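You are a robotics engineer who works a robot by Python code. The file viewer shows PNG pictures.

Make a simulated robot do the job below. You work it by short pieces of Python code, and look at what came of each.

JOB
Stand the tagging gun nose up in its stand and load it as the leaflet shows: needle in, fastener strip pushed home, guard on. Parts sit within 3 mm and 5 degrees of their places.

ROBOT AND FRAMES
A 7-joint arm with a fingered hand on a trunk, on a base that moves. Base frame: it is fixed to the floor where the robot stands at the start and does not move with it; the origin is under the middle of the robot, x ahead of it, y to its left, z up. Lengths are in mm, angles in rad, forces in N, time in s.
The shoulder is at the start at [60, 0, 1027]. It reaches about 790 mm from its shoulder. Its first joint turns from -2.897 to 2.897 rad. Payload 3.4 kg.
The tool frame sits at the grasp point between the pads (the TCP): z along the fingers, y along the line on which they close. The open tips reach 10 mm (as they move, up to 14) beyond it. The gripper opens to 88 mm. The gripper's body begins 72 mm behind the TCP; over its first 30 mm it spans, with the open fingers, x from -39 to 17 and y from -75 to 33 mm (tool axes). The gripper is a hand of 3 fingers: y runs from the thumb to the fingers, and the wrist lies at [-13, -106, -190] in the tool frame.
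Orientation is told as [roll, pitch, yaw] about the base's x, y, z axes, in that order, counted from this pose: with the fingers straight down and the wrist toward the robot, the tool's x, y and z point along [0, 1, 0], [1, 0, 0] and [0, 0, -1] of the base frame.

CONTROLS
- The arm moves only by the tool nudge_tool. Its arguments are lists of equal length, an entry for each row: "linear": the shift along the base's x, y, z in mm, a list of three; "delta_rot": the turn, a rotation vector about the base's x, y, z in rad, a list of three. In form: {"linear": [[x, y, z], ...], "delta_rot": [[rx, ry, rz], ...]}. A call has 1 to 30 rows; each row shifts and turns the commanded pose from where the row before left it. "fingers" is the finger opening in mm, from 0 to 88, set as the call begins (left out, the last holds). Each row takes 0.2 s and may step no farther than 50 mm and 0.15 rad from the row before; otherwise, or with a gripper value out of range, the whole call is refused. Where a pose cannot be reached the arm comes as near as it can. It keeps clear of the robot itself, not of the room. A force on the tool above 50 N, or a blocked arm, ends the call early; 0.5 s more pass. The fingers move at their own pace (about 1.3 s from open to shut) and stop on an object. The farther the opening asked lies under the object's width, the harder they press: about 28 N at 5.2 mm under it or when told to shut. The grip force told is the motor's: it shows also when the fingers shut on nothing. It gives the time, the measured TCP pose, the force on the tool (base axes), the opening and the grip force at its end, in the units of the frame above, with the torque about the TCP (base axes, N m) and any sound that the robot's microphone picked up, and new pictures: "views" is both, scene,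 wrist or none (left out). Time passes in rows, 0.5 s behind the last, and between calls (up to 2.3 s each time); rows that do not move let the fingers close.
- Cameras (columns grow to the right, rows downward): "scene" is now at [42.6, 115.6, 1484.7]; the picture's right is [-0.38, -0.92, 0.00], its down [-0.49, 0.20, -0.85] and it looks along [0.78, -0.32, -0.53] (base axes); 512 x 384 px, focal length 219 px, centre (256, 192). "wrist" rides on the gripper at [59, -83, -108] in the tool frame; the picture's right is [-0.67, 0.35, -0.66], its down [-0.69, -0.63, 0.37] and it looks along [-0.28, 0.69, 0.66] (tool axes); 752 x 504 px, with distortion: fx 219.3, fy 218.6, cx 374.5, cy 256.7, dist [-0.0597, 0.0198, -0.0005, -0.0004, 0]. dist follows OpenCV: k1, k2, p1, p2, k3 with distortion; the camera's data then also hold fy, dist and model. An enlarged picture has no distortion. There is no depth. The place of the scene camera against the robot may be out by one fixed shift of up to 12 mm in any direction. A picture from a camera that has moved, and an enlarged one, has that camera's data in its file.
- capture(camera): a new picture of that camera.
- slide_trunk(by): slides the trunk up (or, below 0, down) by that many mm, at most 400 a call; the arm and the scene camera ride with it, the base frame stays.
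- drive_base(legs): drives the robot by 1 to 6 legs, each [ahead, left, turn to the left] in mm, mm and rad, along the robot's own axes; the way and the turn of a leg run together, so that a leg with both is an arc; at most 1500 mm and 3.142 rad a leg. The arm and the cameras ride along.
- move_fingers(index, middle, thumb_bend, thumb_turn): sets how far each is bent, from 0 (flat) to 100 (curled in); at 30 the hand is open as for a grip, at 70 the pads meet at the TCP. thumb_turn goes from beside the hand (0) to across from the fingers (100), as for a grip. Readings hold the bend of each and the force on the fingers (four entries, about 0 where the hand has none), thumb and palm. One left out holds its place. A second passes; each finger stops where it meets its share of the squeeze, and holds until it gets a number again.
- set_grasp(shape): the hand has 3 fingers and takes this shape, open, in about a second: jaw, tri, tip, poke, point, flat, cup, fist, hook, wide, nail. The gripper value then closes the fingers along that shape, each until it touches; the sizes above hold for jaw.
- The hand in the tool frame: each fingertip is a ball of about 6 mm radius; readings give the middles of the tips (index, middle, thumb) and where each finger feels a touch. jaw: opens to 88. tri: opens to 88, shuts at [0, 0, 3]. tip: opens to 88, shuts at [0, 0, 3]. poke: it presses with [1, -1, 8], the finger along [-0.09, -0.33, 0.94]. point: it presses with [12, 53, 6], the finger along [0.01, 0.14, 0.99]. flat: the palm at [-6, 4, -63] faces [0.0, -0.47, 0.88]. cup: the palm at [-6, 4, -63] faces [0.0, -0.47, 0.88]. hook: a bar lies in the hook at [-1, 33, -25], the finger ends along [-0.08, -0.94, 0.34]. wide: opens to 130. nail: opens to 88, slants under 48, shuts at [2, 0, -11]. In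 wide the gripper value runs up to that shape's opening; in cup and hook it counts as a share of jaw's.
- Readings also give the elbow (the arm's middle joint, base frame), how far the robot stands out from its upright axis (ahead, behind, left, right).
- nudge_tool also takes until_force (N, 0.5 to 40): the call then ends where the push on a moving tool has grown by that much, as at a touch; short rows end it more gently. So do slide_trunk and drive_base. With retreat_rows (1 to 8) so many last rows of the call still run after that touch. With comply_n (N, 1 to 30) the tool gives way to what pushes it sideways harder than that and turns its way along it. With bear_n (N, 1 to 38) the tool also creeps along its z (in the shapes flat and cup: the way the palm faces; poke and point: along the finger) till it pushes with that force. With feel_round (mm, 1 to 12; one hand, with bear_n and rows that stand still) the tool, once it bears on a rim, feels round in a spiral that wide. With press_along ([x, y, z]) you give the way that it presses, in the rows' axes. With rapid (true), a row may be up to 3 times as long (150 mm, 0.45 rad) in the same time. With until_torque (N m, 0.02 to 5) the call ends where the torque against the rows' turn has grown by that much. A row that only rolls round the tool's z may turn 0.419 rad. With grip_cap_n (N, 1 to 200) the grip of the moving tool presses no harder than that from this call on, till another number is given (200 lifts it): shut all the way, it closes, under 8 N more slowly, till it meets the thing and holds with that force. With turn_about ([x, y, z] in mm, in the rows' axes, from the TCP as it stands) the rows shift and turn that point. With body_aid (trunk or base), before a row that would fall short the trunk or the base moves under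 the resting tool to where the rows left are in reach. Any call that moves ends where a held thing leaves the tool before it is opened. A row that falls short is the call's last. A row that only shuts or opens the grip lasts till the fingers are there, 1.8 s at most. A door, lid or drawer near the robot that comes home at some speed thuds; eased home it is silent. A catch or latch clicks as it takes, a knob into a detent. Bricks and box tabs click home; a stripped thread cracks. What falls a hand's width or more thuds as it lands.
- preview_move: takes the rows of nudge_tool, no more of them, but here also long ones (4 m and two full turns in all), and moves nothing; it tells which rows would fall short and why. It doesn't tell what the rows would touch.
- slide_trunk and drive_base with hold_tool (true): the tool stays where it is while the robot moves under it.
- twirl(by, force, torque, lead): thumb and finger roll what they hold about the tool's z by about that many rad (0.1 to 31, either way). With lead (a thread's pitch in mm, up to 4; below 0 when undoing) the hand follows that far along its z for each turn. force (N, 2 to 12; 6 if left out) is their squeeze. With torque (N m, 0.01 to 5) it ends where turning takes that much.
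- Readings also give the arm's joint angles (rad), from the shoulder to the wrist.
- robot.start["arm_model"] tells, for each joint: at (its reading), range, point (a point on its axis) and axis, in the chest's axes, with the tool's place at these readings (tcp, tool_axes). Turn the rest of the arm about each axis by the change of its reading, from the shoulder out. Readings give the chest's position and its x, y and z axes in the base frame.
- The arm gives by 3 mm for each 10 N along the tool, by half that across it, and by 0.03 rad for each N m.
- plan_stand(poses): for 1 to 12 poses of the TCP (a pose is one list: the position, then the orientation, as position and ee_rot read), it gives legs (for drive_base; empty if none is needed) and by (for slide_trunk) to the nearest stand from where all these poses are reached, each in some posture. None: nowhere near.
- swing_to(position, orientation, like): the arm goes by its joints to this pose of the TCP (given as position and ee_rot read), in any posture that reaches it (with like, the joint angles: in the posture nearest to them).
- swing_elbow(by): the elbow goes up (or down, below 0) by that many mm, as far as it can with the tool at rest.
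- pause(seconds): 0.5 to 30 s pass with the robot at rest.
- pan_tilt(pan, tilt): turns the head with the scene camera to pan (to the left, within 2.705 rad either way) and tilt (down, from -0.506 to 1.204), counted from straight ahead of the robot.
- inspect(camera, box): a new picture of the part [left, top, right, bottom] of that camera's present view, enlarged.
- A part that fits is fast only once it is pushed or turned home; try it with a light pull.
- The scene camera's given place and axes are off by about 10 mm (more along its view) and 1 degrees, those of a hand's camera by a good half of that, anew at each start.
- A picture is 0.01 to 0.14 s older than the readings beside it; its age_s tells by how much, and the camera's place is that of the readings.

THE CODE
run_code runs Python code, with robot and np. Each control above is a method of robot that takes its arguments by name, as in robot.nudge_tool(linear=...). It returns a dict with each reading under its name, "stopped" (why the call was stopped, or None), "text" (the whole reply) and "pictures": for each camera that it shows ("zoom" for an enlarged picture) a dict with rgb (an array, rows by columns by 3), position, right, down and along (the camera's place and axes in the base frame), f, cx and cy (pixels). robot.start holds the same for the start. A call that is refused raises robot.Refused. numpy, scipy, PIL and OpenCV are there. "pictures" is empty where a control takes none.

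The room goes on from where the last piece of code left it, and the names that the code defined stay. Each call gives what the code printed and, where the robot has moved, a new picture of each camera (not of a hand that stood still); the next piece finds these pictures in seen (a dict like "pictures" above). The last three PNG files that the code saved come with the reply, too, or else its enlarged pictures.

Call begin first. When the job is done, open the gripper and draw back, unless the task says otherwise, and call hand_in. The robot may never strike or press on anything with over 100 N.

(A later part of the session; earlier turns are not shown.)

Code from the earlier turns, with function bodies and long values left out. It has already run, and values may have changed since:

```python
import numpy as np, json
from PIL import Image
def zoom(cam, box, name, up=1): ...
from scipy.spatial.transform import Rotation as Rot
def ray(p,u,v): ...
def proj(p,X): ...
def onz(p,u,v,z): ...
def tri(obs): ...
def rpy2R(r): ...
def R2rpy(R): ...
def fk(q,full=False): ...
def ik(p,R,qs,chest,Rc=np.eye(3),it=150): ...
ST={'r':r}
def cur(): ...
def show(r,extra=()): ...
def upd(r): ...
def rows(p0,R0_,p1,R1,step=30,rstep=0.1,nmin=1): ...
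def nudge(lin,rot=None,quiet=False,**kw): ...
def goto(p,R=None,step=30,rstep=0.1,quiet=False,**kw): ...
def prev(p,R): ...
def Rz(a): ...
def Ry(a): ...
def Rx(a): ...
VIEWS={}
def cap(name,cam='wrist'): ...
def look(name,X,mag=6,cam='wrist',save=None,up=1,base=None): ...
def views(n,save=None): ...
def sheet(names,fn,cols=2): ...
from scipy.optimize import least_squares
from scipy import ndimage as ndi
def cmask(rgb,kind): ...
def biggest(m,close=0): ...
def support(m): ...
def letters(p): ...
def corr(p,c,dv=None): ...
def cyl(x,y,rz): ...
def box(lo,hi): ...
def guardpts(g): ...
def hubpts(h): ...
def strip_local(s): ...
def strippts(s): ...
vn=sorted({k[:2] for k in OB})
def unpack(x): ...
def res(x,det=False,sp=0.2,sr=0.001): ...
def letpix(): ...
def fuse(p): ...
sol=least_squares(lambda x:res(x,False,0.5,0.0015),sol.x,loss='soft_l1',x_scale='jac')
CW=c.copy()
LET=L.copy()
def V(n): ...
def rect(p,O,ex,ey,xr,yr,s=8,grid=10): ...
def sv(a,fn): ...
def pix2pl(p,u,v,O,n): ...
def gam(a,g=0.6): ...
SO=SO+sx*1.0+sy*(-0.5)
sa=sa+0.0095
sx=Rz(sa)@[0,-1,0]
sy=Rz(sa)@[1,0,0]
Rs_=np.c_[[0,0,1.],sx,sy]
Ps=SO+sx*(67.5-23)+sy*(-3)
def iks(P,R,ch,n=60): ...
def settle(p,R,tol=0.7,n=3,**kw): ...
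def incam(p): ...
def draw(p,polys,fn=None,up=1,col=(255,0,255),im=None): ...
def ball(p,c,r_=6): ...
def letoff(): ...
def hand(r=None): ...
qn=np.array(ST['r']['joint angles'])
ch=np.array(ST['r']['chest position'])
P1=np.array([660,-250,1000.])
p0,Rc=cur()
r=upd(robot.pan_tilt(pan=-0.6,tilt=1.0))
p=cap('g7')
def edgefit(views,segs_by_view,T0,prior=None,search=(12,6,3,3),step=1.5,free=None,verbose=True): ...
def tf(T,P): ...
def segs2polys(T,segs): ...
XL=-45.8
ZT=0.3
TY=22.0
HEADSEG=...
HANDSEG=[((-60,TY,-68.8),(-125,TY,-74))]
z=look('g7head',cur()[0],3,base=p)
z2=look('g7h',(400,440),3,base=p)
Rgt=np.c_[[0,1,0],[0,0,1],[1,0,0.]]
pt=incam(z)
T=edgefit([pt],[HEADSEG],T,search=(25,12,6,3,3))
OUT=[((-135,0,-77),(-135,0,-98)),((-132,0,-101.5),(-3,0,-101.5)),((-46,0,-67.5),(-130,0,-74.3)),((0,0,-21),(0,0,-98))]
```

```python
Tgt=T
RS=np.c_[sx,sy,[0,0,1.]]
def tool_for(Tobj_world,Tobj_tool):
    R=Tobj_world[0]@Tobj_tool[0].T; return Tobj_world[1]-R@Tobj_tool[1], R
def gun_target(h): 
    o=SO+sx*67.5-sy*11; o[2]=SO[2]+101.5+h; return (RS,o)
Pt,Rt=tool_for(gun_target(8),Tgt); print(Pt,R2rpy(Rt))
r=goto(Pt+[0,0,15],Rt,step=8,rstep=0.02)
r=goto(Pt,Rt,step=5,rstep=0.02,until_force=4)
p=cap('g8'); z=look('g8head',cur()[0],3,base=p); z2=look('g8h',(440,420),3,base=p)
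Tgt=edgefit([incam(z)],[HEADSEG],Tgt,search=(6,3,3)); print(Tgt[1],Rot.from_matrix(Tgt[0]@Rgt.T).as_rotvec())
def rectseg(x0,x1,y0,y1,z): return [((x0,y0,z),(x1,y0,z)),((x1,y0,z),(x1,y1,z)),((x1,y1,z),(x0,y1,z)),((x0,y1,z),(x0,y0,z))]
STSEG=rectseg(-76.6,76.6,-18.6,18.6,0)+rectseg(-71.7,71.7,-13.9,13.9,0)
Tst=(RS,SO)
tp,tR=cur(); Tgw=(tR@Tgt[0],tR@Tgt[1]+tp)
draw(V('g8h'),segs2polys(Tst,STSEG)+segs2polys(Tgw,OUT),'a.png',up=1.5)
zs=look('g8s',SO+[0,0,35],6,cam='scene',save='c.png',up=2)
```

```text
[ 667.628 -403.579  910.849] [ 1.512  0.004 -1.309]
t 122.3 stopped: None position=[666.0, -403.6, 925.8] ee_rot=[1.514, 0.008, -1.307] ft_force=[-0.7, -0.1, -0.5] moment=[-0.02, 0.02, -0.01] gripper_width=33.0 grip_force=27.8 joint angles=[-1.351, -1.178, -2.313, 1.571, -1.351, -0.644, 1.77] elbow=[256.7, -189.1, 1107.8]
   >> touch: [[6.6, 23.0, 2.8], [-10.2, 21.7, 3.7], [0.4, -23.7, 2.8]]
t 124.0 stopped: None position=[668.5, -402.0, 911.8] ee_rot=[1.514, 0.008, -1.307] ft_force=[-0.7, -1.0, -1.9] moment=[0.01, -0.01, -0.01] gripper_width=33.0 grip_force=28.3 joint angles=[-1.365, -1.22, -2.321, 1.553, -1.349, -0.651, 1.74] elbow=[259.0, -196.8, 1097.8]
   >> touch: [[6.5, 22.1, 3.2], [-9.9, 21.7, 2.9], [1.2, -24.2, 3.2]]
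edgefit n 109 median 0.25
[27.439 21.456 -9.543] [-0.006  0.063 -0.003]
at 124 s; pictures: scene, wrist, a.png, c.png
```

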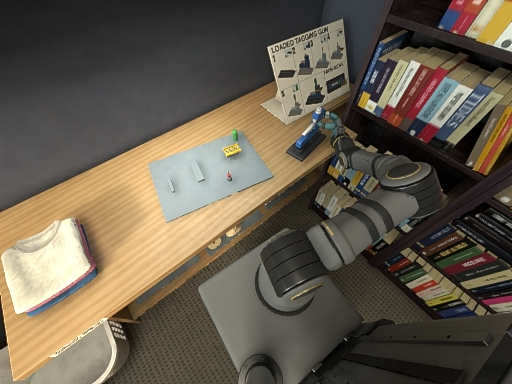

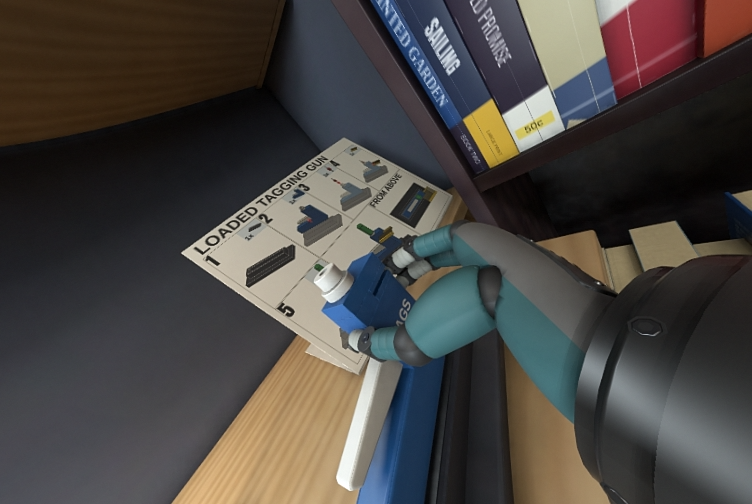

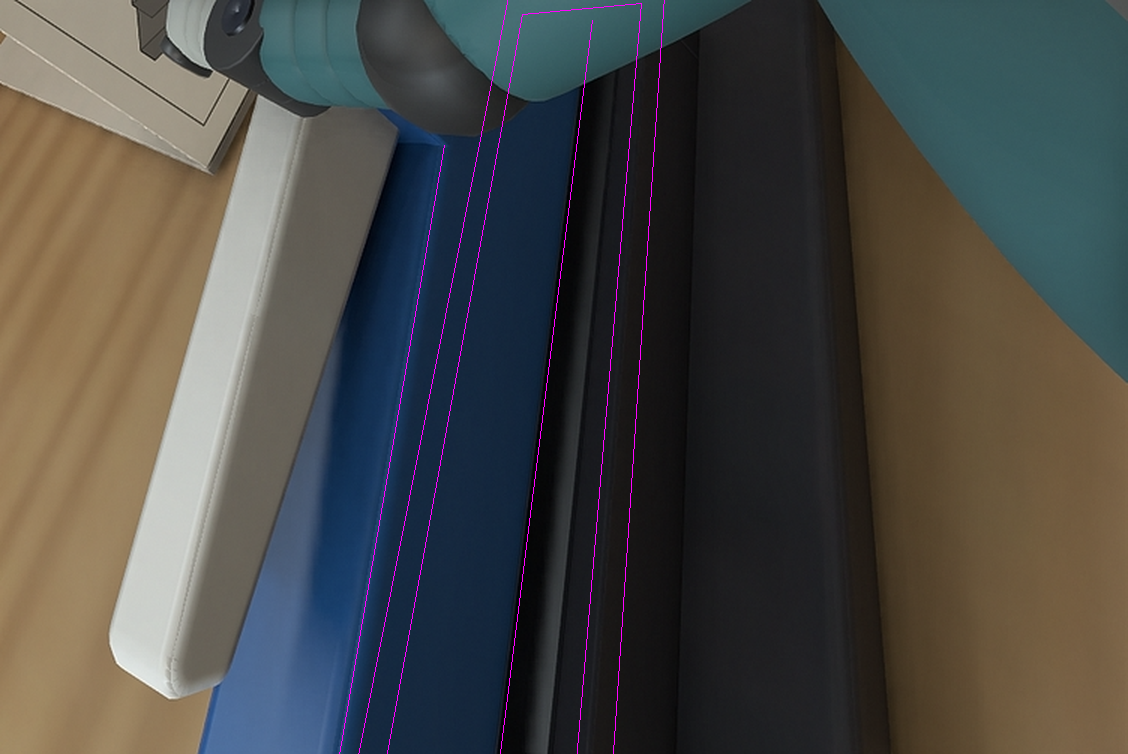

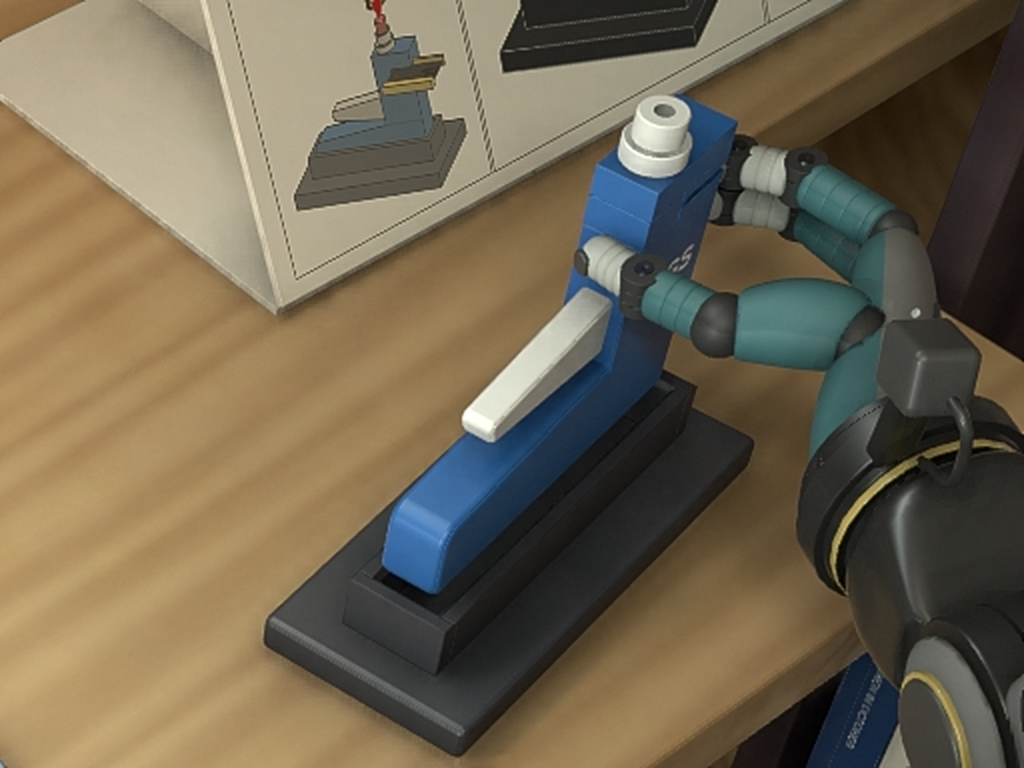

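```python
def G_(v,g=0.5):
    q=dict(v); q['rgb']=gam(v['rgb'],g); return q
a=np.array(draw(G_(V('g8h')),segs2polys(Tst,STSEG)+segs2polys(Tgw,OUT)))
b=np.array(draw(G_(V('g7h')),segs2polys(Tst,STSEG)))
c=np.array(draw(G_(V('s1st')),segs2polys(Tst,STSEG)))
d=np.array(draw(G_(V('s2st')),segs2polys(Tst,STSEG)))
sv(np.vstack([np.hstack([a,b]),np.hstack([c[:,:752],d[:,:752]])]),'a.png')
draw(G_(VIEWS['g8s'],0.7),segs2polys(Tst,STSEG)+segs2polys(Tgw,OUT+HEADSEG),'b.png',up=2)
```

```text
at 124 s; pictures: a.png, b.png
```

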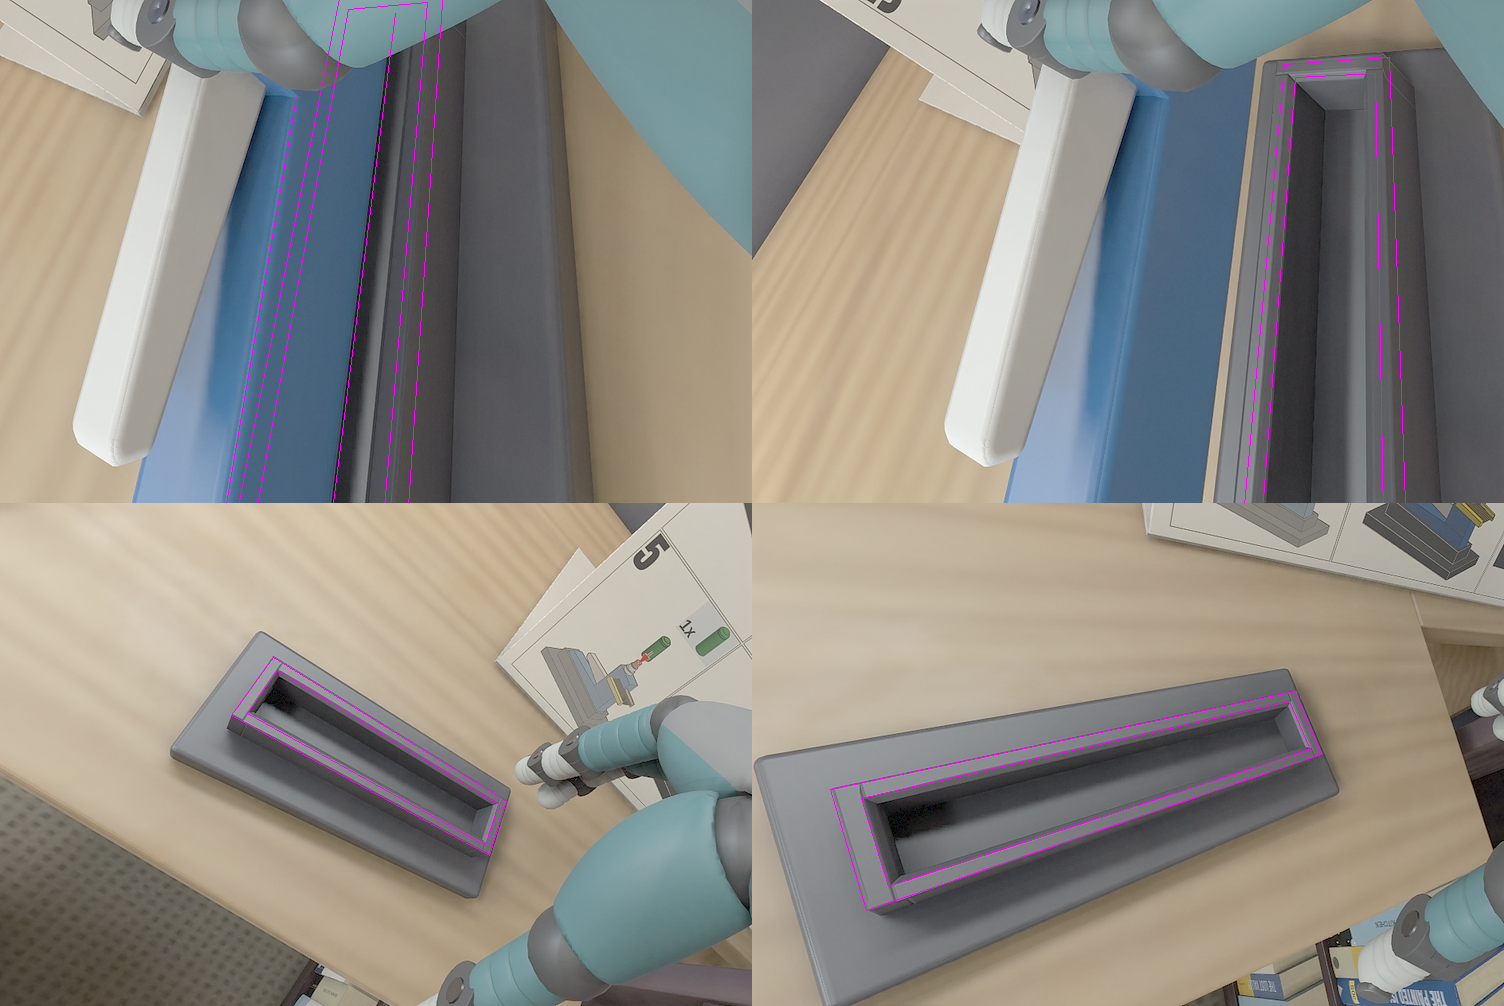

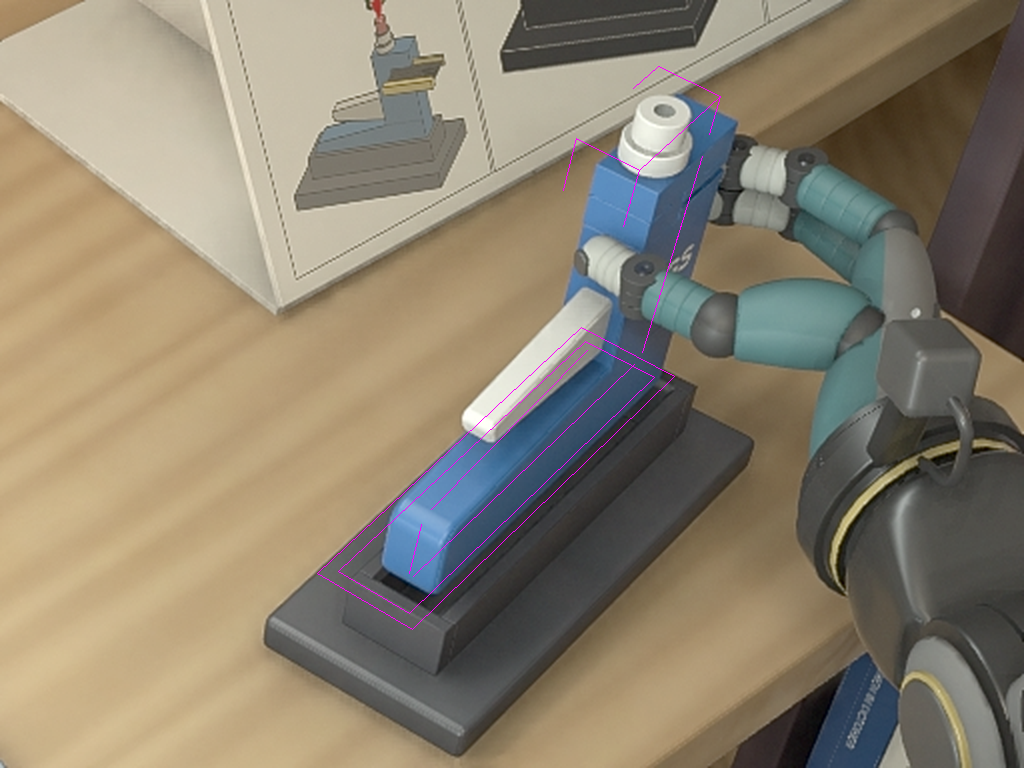

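```python
def edgeobs(v,segs,T,sr=3,step=2.0,thr=3):
    R,t=T; g=ndi.gaussian_filter(v['rgb'].astype(float),(0.8,0.8,0)); out=[]
    for si,(A,B) in enumerate(segs):
        A=np.array(A,float);B=np.array(B,float); n=max(2,int(np.linalg.norm(B-A)/step))
        fr=(np.arange(n)+.5)/n; M=A+np.outer(fr,B-A); W=M@R.T+t
        uv=proj(v,W); d=proj(v,W+R@(B-A)*0.001)-uv; d/=np.linalg.norm(d,axis=1)[:,None]; nn=np.c_[-d[:,1],d[:,0]]
        ss=np.arange(-sr-1,sr+1.01,0.25)
        for f_,u,nv,dv_ in zip(fr,uv,nn,d):
            if not(sr+3<u[0]<g.shape[1]-sr-3 and sr+3<u[1]<g.shape[0]-sr-3): continue
            pr=0
            for o in (-3,-1.5,0,1.5,3):
                q=u+o*dv_+np.outer(ss,nv)-.5
                pr=pr+np.stack([ndi.map_coordinates(g[...,k],[q[:,1],q[:,0]],order=1) for k in range(3)],1)/5
            gr=np.linalg.norm(pr[8:]-pr[:-8],axis=1); s2=ss[4:-4]
            k=np.argmax(gr*np.exp(-0.5*(s2/(1.2*sr))**2))
            if gr[k]>=thr: out.append((si,f_,nv,u+s2[k]*nv))
    return out
for n,xr in [('g7h',(-20,85)),('g8h',(-20,85))]:
    sv(rect(G_(V(n),0.45),SO,sx,sy,xr,(-30,25),s=9,grid=5),n+'.png')
sv(np.vstack([np.array(Image.open(n+'.png')) for n in ('g7h','g8h')]),'a.png')
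import os; os.remove('g7h.png'); os.remove('g8h.png')
```

```text
at 124 s; pictures: a.png
```

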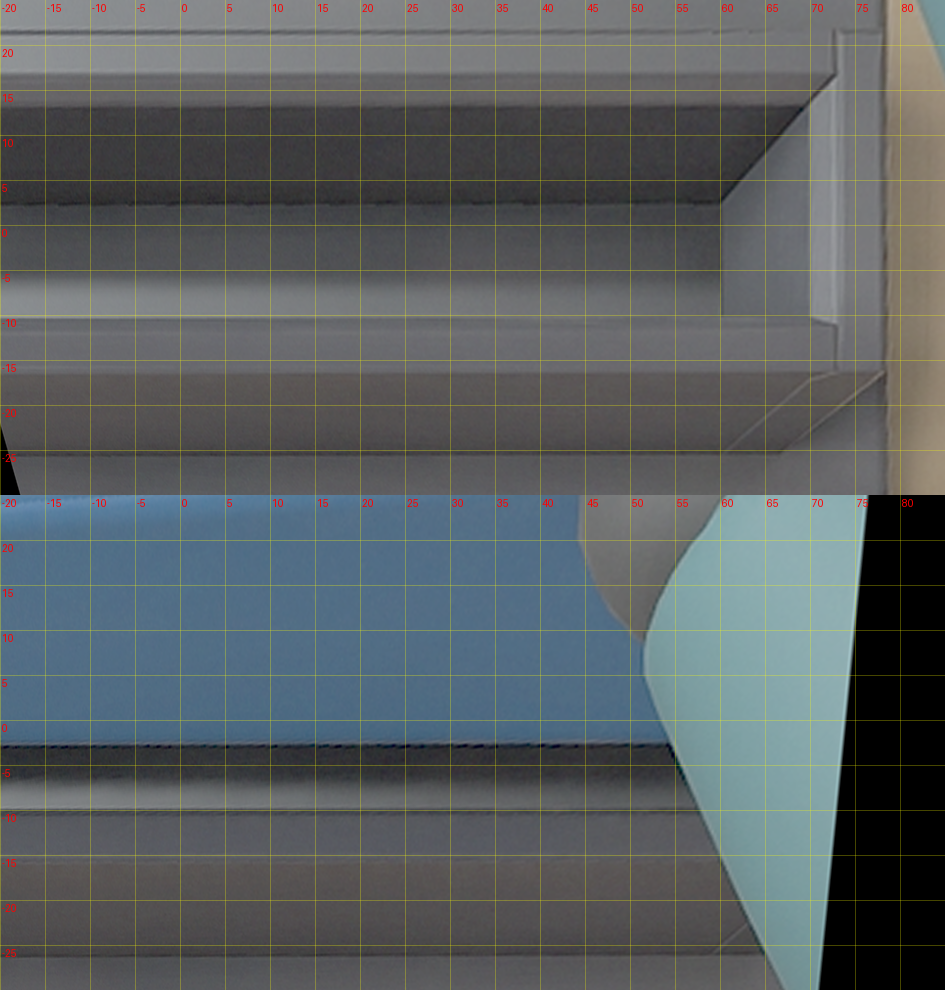

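```python
SO_old=np.array([659.518,-357.282,829.219]); sa_old=0.24646333
def planept(O,a,x,y): return O+Rz(a)@[y,-x,0]
SOB=[]
for n,O,a,pts_,lines in [('s1st',SO_old,sa_old,{(-1,1):(-76.2,18.2),(-1,-1):(-75.8,-19.2),(1,1):(77.3,19.8),(1,-1):(77.6,-17.6)},[]),
   ('s2st',SO_old,sa_old,{(-1,1):(-75.4,17.5),(-1,-1):(-75,-19.7),(1,1):(78.8,19.3),(1,-1):(78.7,-18.2)},[]),
   ('s3st',SO_old,sa_old,{(1,1):(77.2,17.9),(1,-1):(77.4,-19.2)},[(1,(-50,16.6)),(-1,(-50,-20.3))]),
   ('g7h',SO,sa,{(1,1):(78.2,21.4),(1,-1):(78.2,-16.3)},[(1,(-20,21.4)),(-1,(-18,-16.3))]),
   ('g8h',SO,sa,{},[(-1,(-20,-15.7)),(-1,(50,-15.7))])]:
    for k,xy in pts_.items(): SOB.append((n,'p',k,proj(V(n),planept(O,a,*xy))[0]))
    for k,xy in lines: SOB.append((n,'l',k,proj(V(n),planept(O,a,*xy))[0]))
sn=['s1st','s2st','s3st','g7h','g8h']; N0=len(sol.x)
FS={n:fuse(VIEWS[n]) for n in sn}
def res2(x,sp=0.5,sr=0.0015):
    out=[res(x[:N0],False,sp,sr)]; c=x[:6]; st=x[N0:N0+6]; dv=x[N0+6:].reshape(-1,6)
    for n,kind,k,uv in SOB:
        p=corr(FS[n],c,dv[sn.index(n)])
        if kind=='p': out.append((proj(p,planept(st[:3],st[3],k[0]*st[4],k[1]*st[5]))[0]-uv)/0.8)
        else:
            a,b=proj(p,[planept(st[:3],st[3],-30,k*st[5]),planept(st[:3],st[3],50,k*st[5])]); d=(b-a)/np.linalg.norm(b-a)
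            out.append([(d[0]*(uv-a)[1]-d[1]*(uv-a)[0])/0.8])
    out+= [(dv[:,:3]/sp).ravel(),(dv[:,3:]/sr).ravel()]
    return np.concatenate(out)
sol2=least_squares(res2,np.r_[sol.x,SO,sa,76.6,18.6,np.zeros(6*len(sn))],loss='soft_l1',x_scale='jac')
c,L,g,h,s,dv=unpack(sol2.x[:N0])
print('cam',c[:3],c[3:]*57.3,'old',CW[:3],CW[3:]*57.3);print('letters',L);print('guard',g);print('hub',h);print('strip',s)
print('stand',sol2.x[N0:N0+6],'old',SO,sa); print(dv*[1,1,1,1000,1000,1000]); print(sol2.x[N0+6:].reshape(-1,6)*[1,1,1,1000,1000,1000])
print('scale of letters',np.linalg.norm(L[0]-L[3])/np.linalg.norm(LET[0]-LET[3]))
```

```text
cam [-4.829 -4.033 -3.996] [ 0.093 -0.004  0.08 ] old [-5.333 -3.988 -3.348] [0.096 0.005 0.098]
letters [[802.12   86.364 839.635]
 [799.888  79.723 839.609]
 [799.05   71.129 839.594]
 [798.068  62.463 839.621]]
guard [ 845.691 -133.82   807.445  854.556   10.399    2.253]
hub [677.899  -7.123 827.395 838.091   5.919]
strip [779.836 -80.415 832.522  -0.119  61.839  36.789  26.208   9.299  12.407   6.25 ]
stand [ 658.419 -357.931  833.196    0.257   75.736   18.347] old [ 659.277 -358.373  829.219] 0.2559633347761626
[[-0.44  -0.667 -0.228  0.765 -0.409  0.746]
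 [-0.226  0.21  -0.211 -0.582 -0.362 -0.169]
 [ 0.288 -0.306  0.286  0.642  0.614  0.068]
 [-0.013 -0.311  0.12   0.422 -0.07   0.46 ]
 [ 0.204 -0.046 -0.171  0.461  1.045 -0.629]
 [-0.076  0.363  0.285 -0.616 -0.283 -0.588]
 [-0.27  -0.115 -0.292  0.183 -0.756  0.049]
 [-0.536  0.054  0.669  0.005 -1.195  0.055]
 [ 0.88   0.633 -0.124 -0.636  1.059  0.234]]
[[ 0.198  0.024  0.04  -0.155  0.468  0.071]
 [-0.19  -0.009 -0.075 -0.177 -0.447  0.124]
 [ 0.268 -0.071 -0.025  0.125  0.281 -0.286]
 [-0.013  0.212  0.036 -0.334 -0.016  0.021]
 [ 0.129  0.01  -0.054 -0.075  0.136 -0.15 ]]
scale of letters 1.0017511838542994
at 124 s; pictures: none, as the robot has not moved
```

```python
CW=c.copy(); GUARD=g.copy(); HUB=h.copy(); STR=s.copy(); LET=L.copy(); DV={n:dv[i].copy() for i,n in enumerate(vn)}
st=sol2.x[N0:N0+6]; SO=st[:3].copy(); sa=st[3]; sx=Rz(sa)@[0,-1,0]; sy=Rz(sa)@[1,0,0]; RS=np.c_[sx,sy,[0,0,1.]]; Tst=(RS,SO)
STSEG=rectseg(-75.7,75.7,-18.35,18.35,0)+rectseg(-70.9,70.9,-13.7,13.7,0)
def toolpose(n):
    v=V(n); Rc=np.c_[v['right'],v['down'],v['along']]; t0=incam(v); Rl=np.c_[t0['right'],t0['down'],t0['along']]
    R=Rc@Rl.T; return v['position']-R@t0['position'],R
def gunrep(n):
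    global Tgt
    p=cap(n); z=look(n+'head',cur()[0],3,base=p); z2=look(n+'h',(440,420),3,base=p)
    Tgt=edgefit([incam(z)],[HEADSEG],Tgt,search=(8,4,3,3))
    tp,tR=toolpose(n); Tgw=(tR@Tgt[0],tR@Tgt[1]+tp)
    print('in hand',Tgt[1],Rot.from_matrix(Tgt[0]@Rgt.T).as_rotvec())
    print('bottom L,R in stand frame',(tf(Tgw,[[-135,11,-101.5],[0,11,-101.5]])-SO)@RS,'rot',Rot.from_matrix(RS.T@Tgw[0]).as_rotvec())
    return Tgw
Tgw=gunrep('g9')
draw(G_(V('g9h')),segs2polys(Tst,STSEG)+segs2polys(Tgw,OUT),'a.png',up=1.5)
```

```text
edgefit n 109 median 0.24
in hand [ 27.319  21.203 -10.29 ] [-0.006  0.063 -0.003]
bottom L,R in stand frame [[-69.098   1.827   4.757]
 [ 65.901   2.103   4.227]] rot [0.006 0.004 0.002]
at 124 s; pictures: a.png
```

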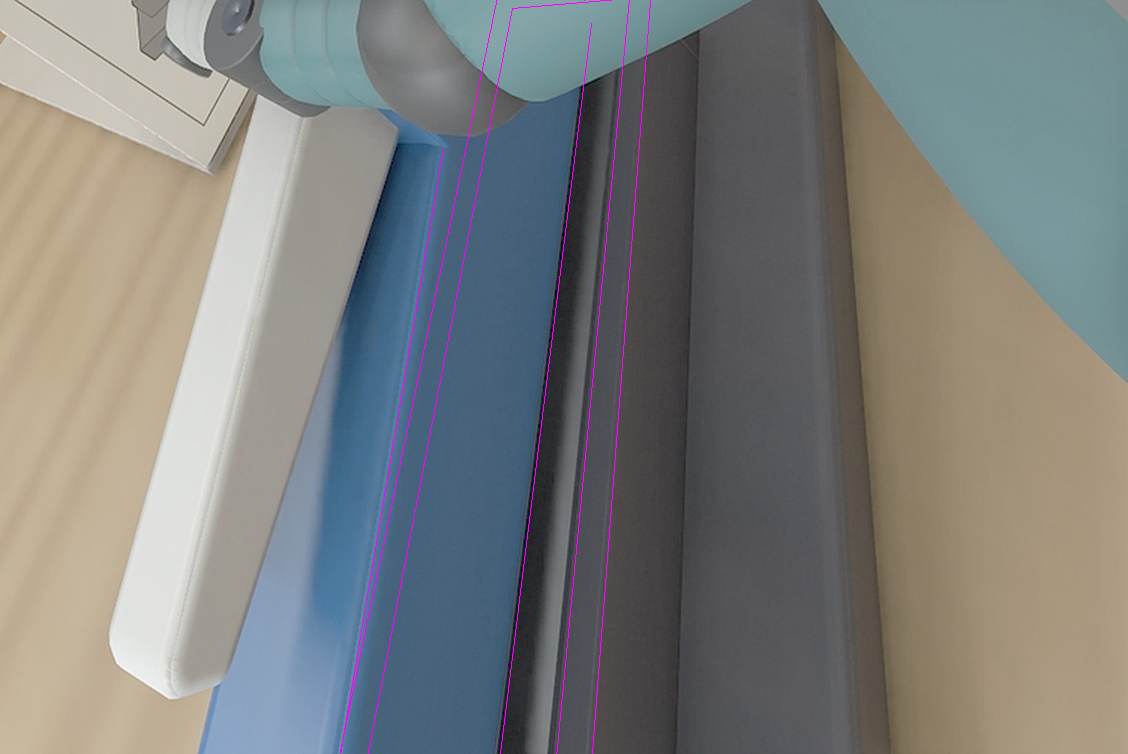

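```python
nudge([sx*1.6-sy*1.9,[0,0,0]],[RS@[-0.004,-0.003,-0.002],[0,0,0]])
Tgw=gunrep('g10')
r=nudge([[0,0,-2]]*6,until_force=4)
r=nudge([[0,0,0]]*4); print(r.get('mean force'))
Tgw=gunrep('g11')
zs=look('g11s',SO+[0,0,35],6,cam='scene',save='c.png',up=2)
```

```text
t 124.6 stopped: None position=[666.8, -403.9, 912.0] ee_rot=[1.506, 0.002, -1.307] ft_force=[0.1, 0.7, -2.1] moment=[-0.07, -0.03, 0.01] gripper_width=33.2 grip_force=28.5
   >> touch: [[5.1, 22.4, 3.9], [-10.0, 22.0, 3.3], [1.6, -24.5, 3.0]]
edgefit n 108 median 0.24
in hand [ 27.469  21.447 -10.324] [-0.008  0.061  0.011]
bottom L,R in stand frame [[-69.071  -0.264   5.743]
 [ 65.918  -0.415   3.993]] rot [-0.002  0.013 -0.001]
t 126.2 stopped: None position=[666.3, -405.0, 901.5] ee_rot=[1.507, 0.002, -1.307] ft_force=[1.5, -2.3, 0.6] moment=[0.02, -0.03, 0.01] gripper_width=33.2 grip_force=28.2
   >> touch: [[6.3, 21.7, 2.6], [-9.8, 21.9, 3.2], [2.8, -23.6, 2.6]]
t 127.0 stopped: None position=[666.3, -404.8, 901.3] ee_rot=[1.512, 0.004, -1.31] ft_force=[1.0, -1.7, 1.5] moment=[0.06, 0.0, 0.01] gripper_width=33.3 grip_force=28.2
   >> touch: [[6.3, 21.9, 2.8], [-9.1, 22.2, 2.5], [2.5, -24.0, 2.8]]
[1.34, -2.53, 1.08]
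edgefit n 109 median 0.24
in hand [ 27.552  22.181 -10.775] [-0.005  0.078  0.026]
bottom L,R in stand frame [[-69.186   0.166  -1.699]
 [ 65.751   0.084  -5.828]] rot [ 0.018  0.031 -0.001]
at 127 s; pictures: scene, wrist, c.png
```

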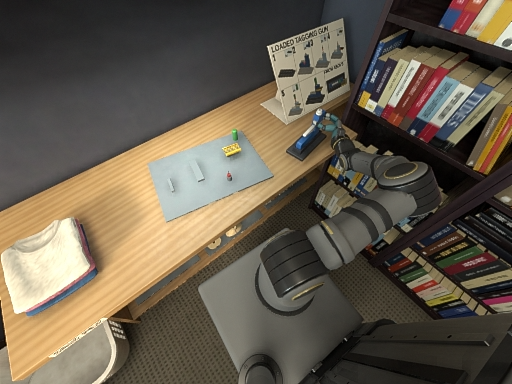

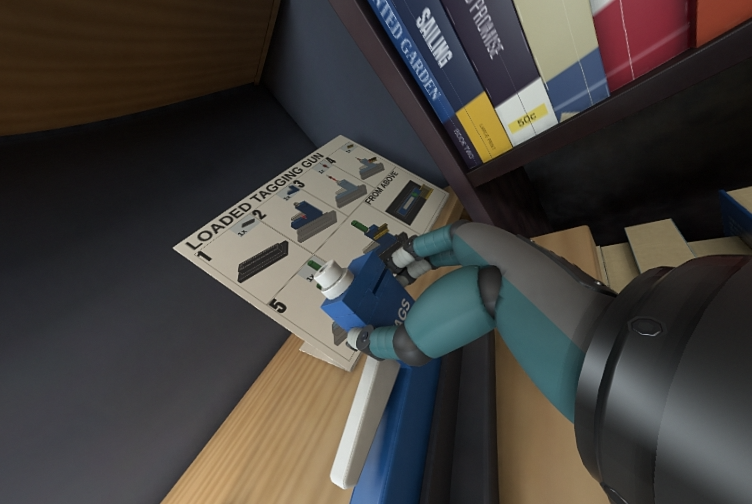

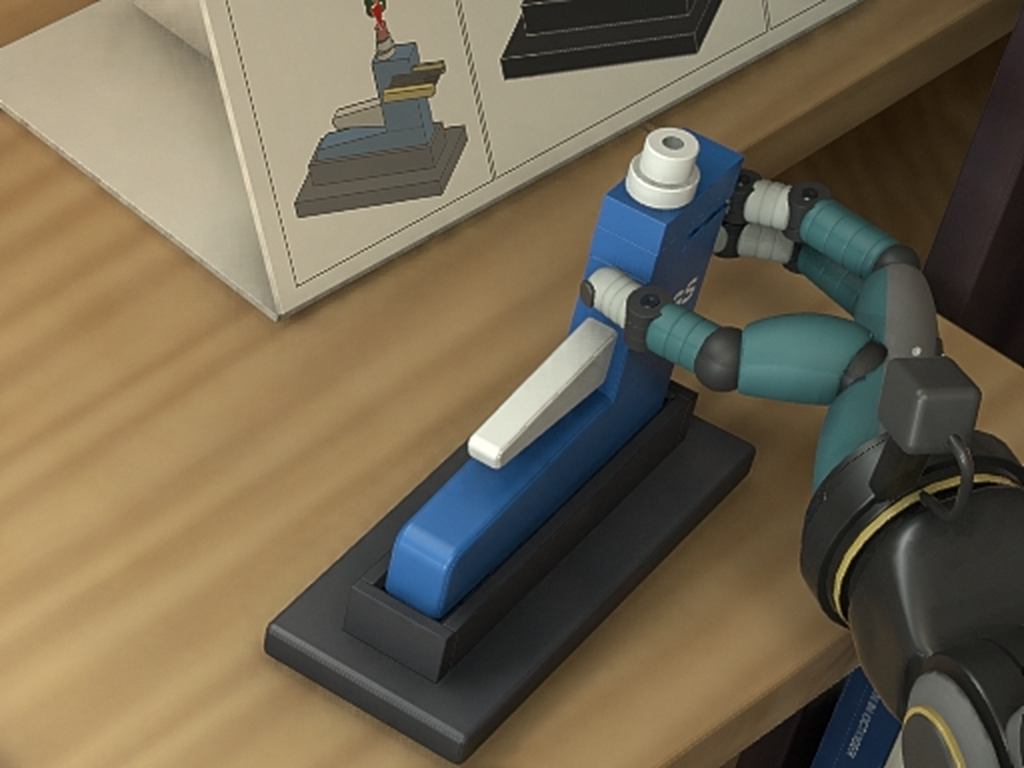

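```python
def F(n=4):
    r=nudge([[0,0,0]]*n,quiet=True); f=np.array(r['mean force']); print('  F stand frame',f@RS,'M',np.array(r['moment'])@RS,'pos',r['position']); return f
r=nudge([sx*0.4+sy*0.3+[0,0,0.5]]*2,[RS@[-0.004,-0.008,0]]*2,quiet=True); F()
Tgw=gunrep('g12')
r=nudge([[0,0,-1.5]]*3,until_force=4,quiet=True); F()
Tgw=gunrep('g13')
```

```text
F stand frame [-1.052  0.442 -1.05 ] M [ 0.022  0.005 -0.01 ] pos [666.6, -404.2, 900.0]
edgefit n 108 median 0.43
in hand [ 26.059  21.848 -11.033] [-0.005  0.071  0.035]
bottom L,R in stand frame [[-69.363  -1.29   -4.826]
 [ 65.602  -1.247  -7.905]] rot [0.004 0.023 0.   ]
  F stand frame [-0.911  0.074 -0.88 ] M [ 0.015  0.058 -0.01 ] pos [666.5, -402.0, 894.0]
edgefit n 108 median 0.25
in hand [ 26.078  21.647 -10.87 ] [-0.004  0.079  0.012]
bottom L,R in stand frame [[-68.594  -0.339 -13.568]
 [ 66.406  -0.154 -13.52 ]] rot [ 0.012 -0.     0.001]
at 131 s; pictures: scene, wrist, 297_zoom.png, 301_zoom.png, 302_zoom.png
```

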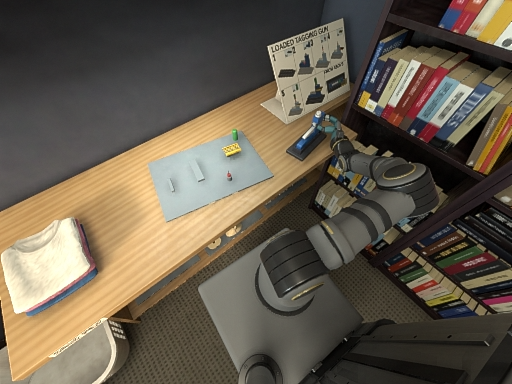

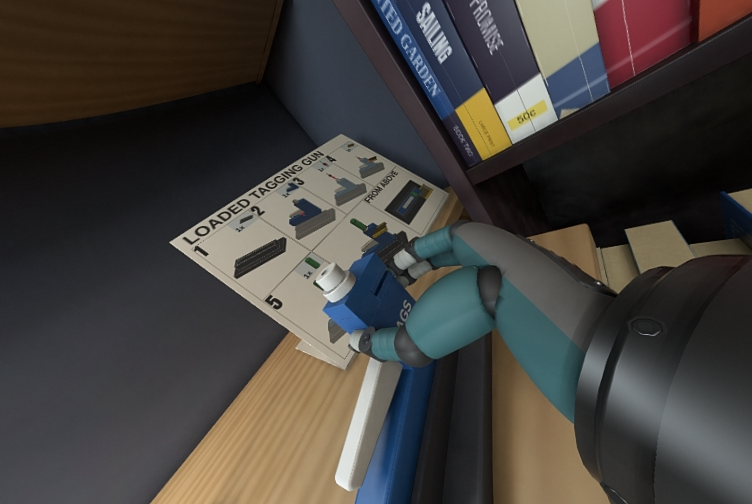

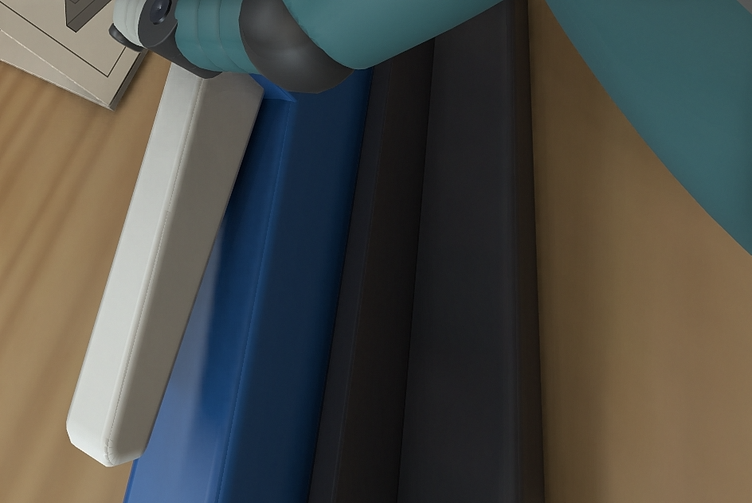

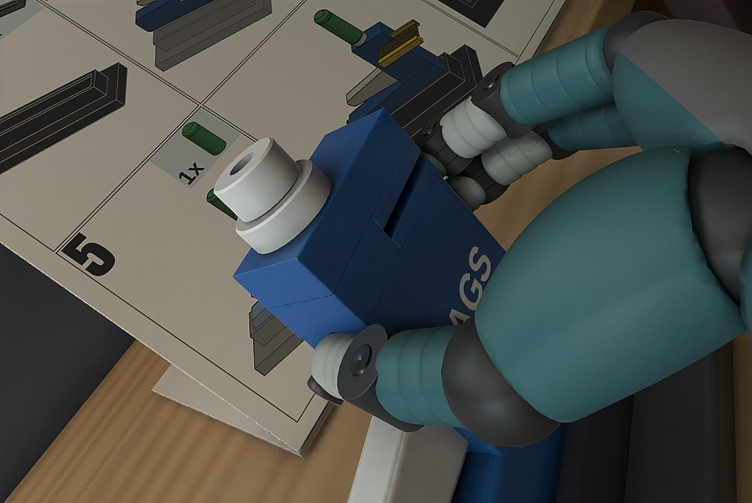

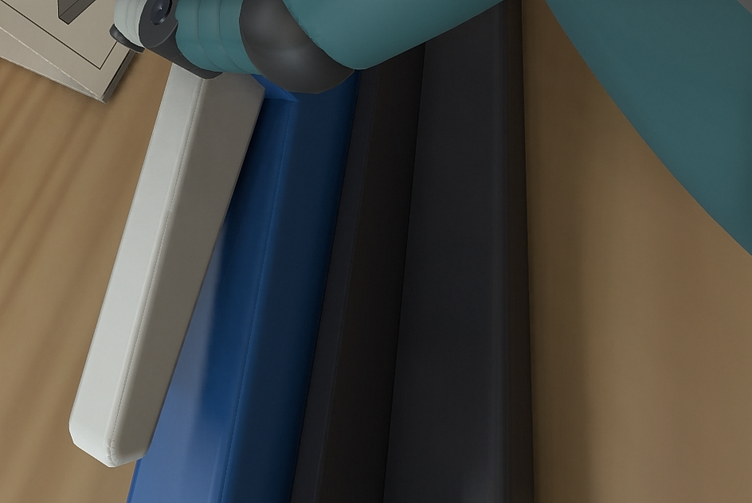

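```python
r=nudge([[0,0,-1.5]]*8,until_force=6); F()
Tgw=gunrep('g14')
zs=look('g14s',SO+[0,0,35],6,cam='scene',save='c.png',up=2)
```

```text
t 132.8 stopped: stopped in row 8: the force on the tool changed by as much as was asked; the commanded pose now lies on the row's line, as far along as the tool got position=[665.9, -404.3, 888.7] ee_rot=[1.503, -0.013, -1.307] ft_force=[1.1, -0.1, 0.9] moment=[0.02, -0.03, 0.01] gripper_width=33.2 grip_force=28.0
   >> touch: [[4.0, 22.0, 3.3], [-9.4, 21.9, 2.9], [0.6, -23.4, 2.6]]
  F stand frame [0.469 0.725 1.41 ] M [0.05  0.111 0.   ] pos [665.9, -404.3, 889.0]
edgefit n 108 median 0.24
in hand [ 26.117  21.815 -11.098] [-0.003  0.085  0.019]
bottom L,R in stand frame [[-68.151  -0.609 -17.749]
 [ 66.846  -0.241 -18.647]] rot [0.017 0.007 0.003]
at 134 s; pictures: scene, wrist, c.png
```

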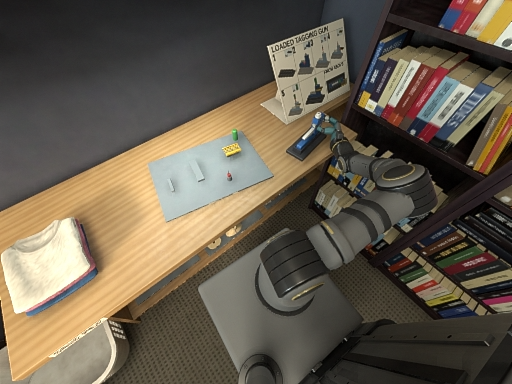

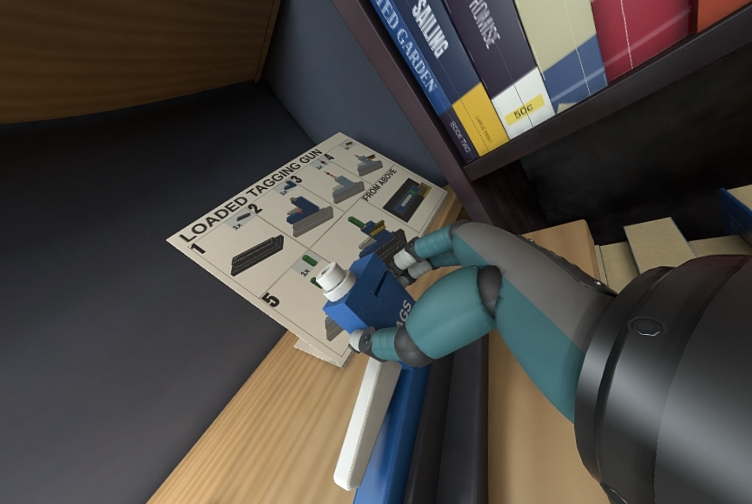

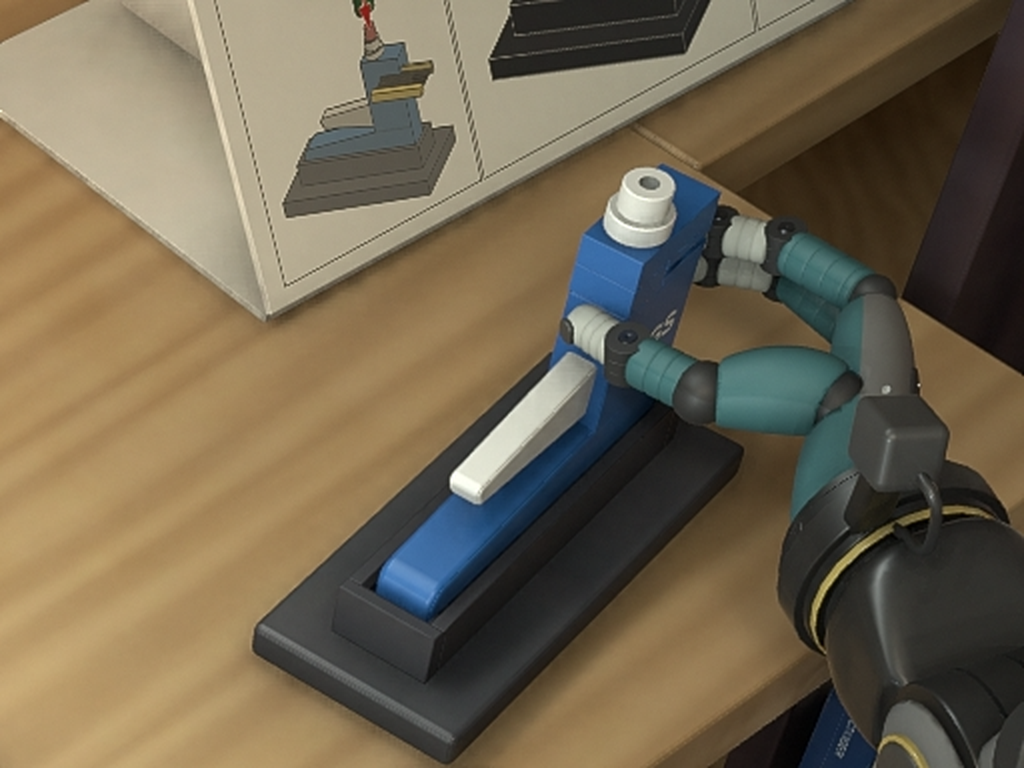

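```python
SO_mid=np.array([659.277,-358.373,829.219]); sa_mid=0.25596333
CWold=np.r_[-5.333,-3.988,-3.348,np.array([0.096,0.005,0.098])/57.3]
vo=corr(FS['g7h'],CWold); vnw=corr(FS['g7h'],CW,sol2.x[N0+6:].reshape(-1,6)[3])
for y,yw in [(2.3,11.7),(-25.4,-18.35),(13.2,11.7)]:
    uv=proj(vo,planept(SO_mid,sa_mid,20,y))[0]
    print(y,(pix2pl(vnw,*uv,SO+sy*yw,sy)-SO)@RS)
r=nudge([[0,0,-1]]*6,until_force=11); F()
Tgw=gunrep('g15')
zs=look('g15s',SO+[0,0,35],6,cam='scene',save='c.png',up=2)
```

```text
2.3 [ 25.228  11.7   -19.932]
-25.4 [ 25.19  -18.35  -19.834]
13.2 [19.498 11.7   -1.951]
t 135.2 stopped: None position=[668.0, -402.9, 887.6] ee_rot=[1.507, -0.015, -1.308] ft_force=[0.4, -1.0, 8.6] moment=[0.04, -0.03, -0.01] gripper_width=33.2 grip_force=27.7
   >> touch: [[3.2, 22.3, 3.7], [-9.9, 21.6, 2.9], [0.3, -23.7, 3.0]]
  F stand frame [2.184 0.523 9.6  ] M [ 0.022  0.005 -0.01 ] pos [668.0, -402.9, 887.4]
edgefit n 109 median 0.25
in hand [ 27.258  22.059 -10.555] [-0.003  0.067  0.022]
bottom L,R in stand frame [[-68.473  -0.524 -18.339]
 [ 66.523  -0.156 -19.241]] rot [0.004 0.007 0.003]
at 136 s; pictures: scene, wrist, c.png
```

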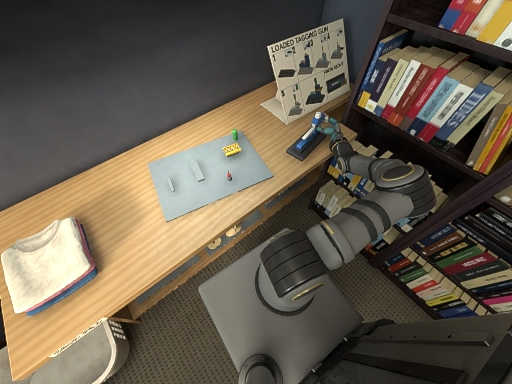

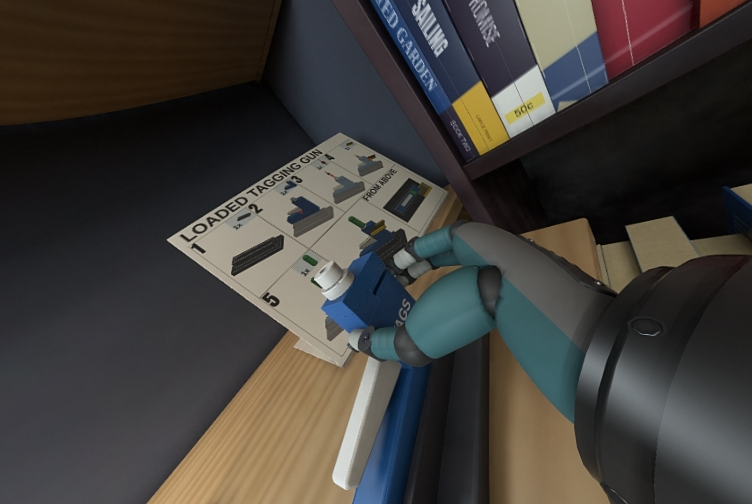

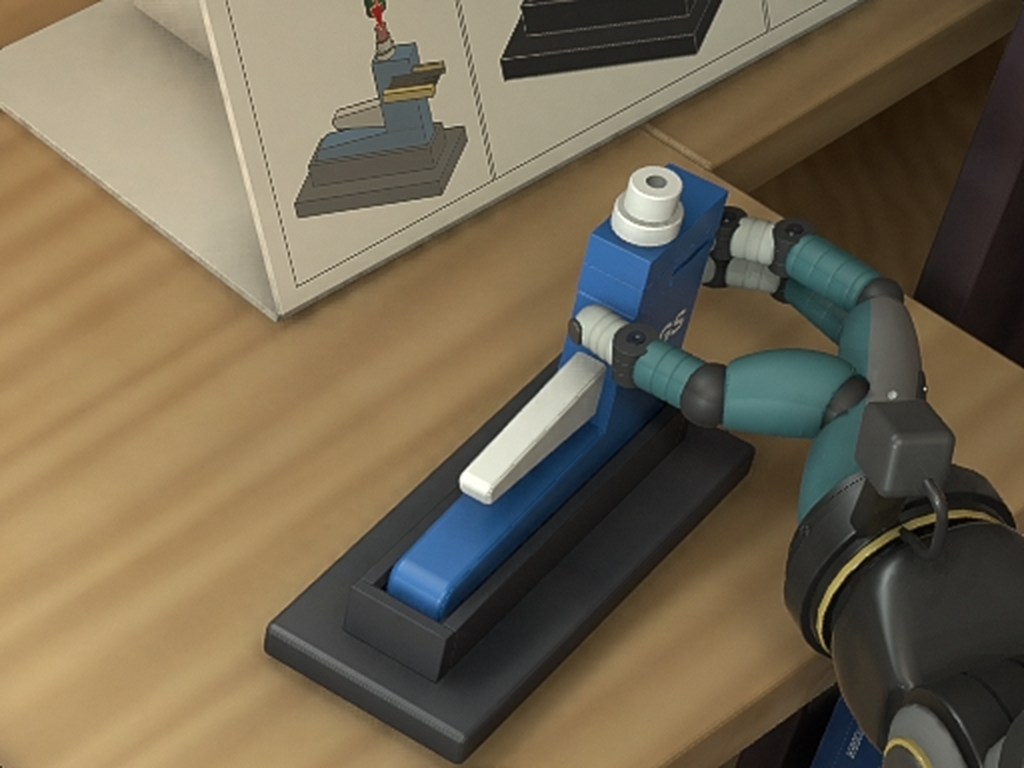

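```python
for i in range(5):
    r=nudge([[0,0,1.2]],quiet=True); f=F()
    if f[2]<-3: break
Tgw=gunrep('g16')
zs=look('g16s',SO+[0,0,35],6,cam='scene',save='c.png',up=2)
```

```text
F stand frame [3.648 1.41  8.66 ] M [ 0.035  0.053 -0.01 ] pos [667.6, -402.7, 887.5]
  F stand frame [3.621 1.665 8.65 ] M [ 0.062  0.077 -0.03 ] pos [667.6, -402.7, 887.4]
  F stand frame [2.458 1.526 5.91 ] M [-0.001  0.114 -0.02 ] pos [667.3, -403.6, 888.8]
  F stand frame [-0.83   0.621  2.82 ] M [-0.003  0.146 -0.03 ] pos [667.6, -404.0, 889.3]
  F stand frame [-0.745  0.63   2.11 ] M [ 0.016  0.14  -0.01 ] pos [667.1, -404.6, 888.4]
edgefit n 109 median 0.25
in hand [ 26.402  21.787 -10.94 ] [-0.002  0.083  0.016]
bottom L,R in stand frame [[-66.979  -0.891 -18.095]
 [ 68.018  -0.449 -18.869]] rot [0.015 0.006 0.003]
at 143 s; pictures: scene, wrist, c.png
```

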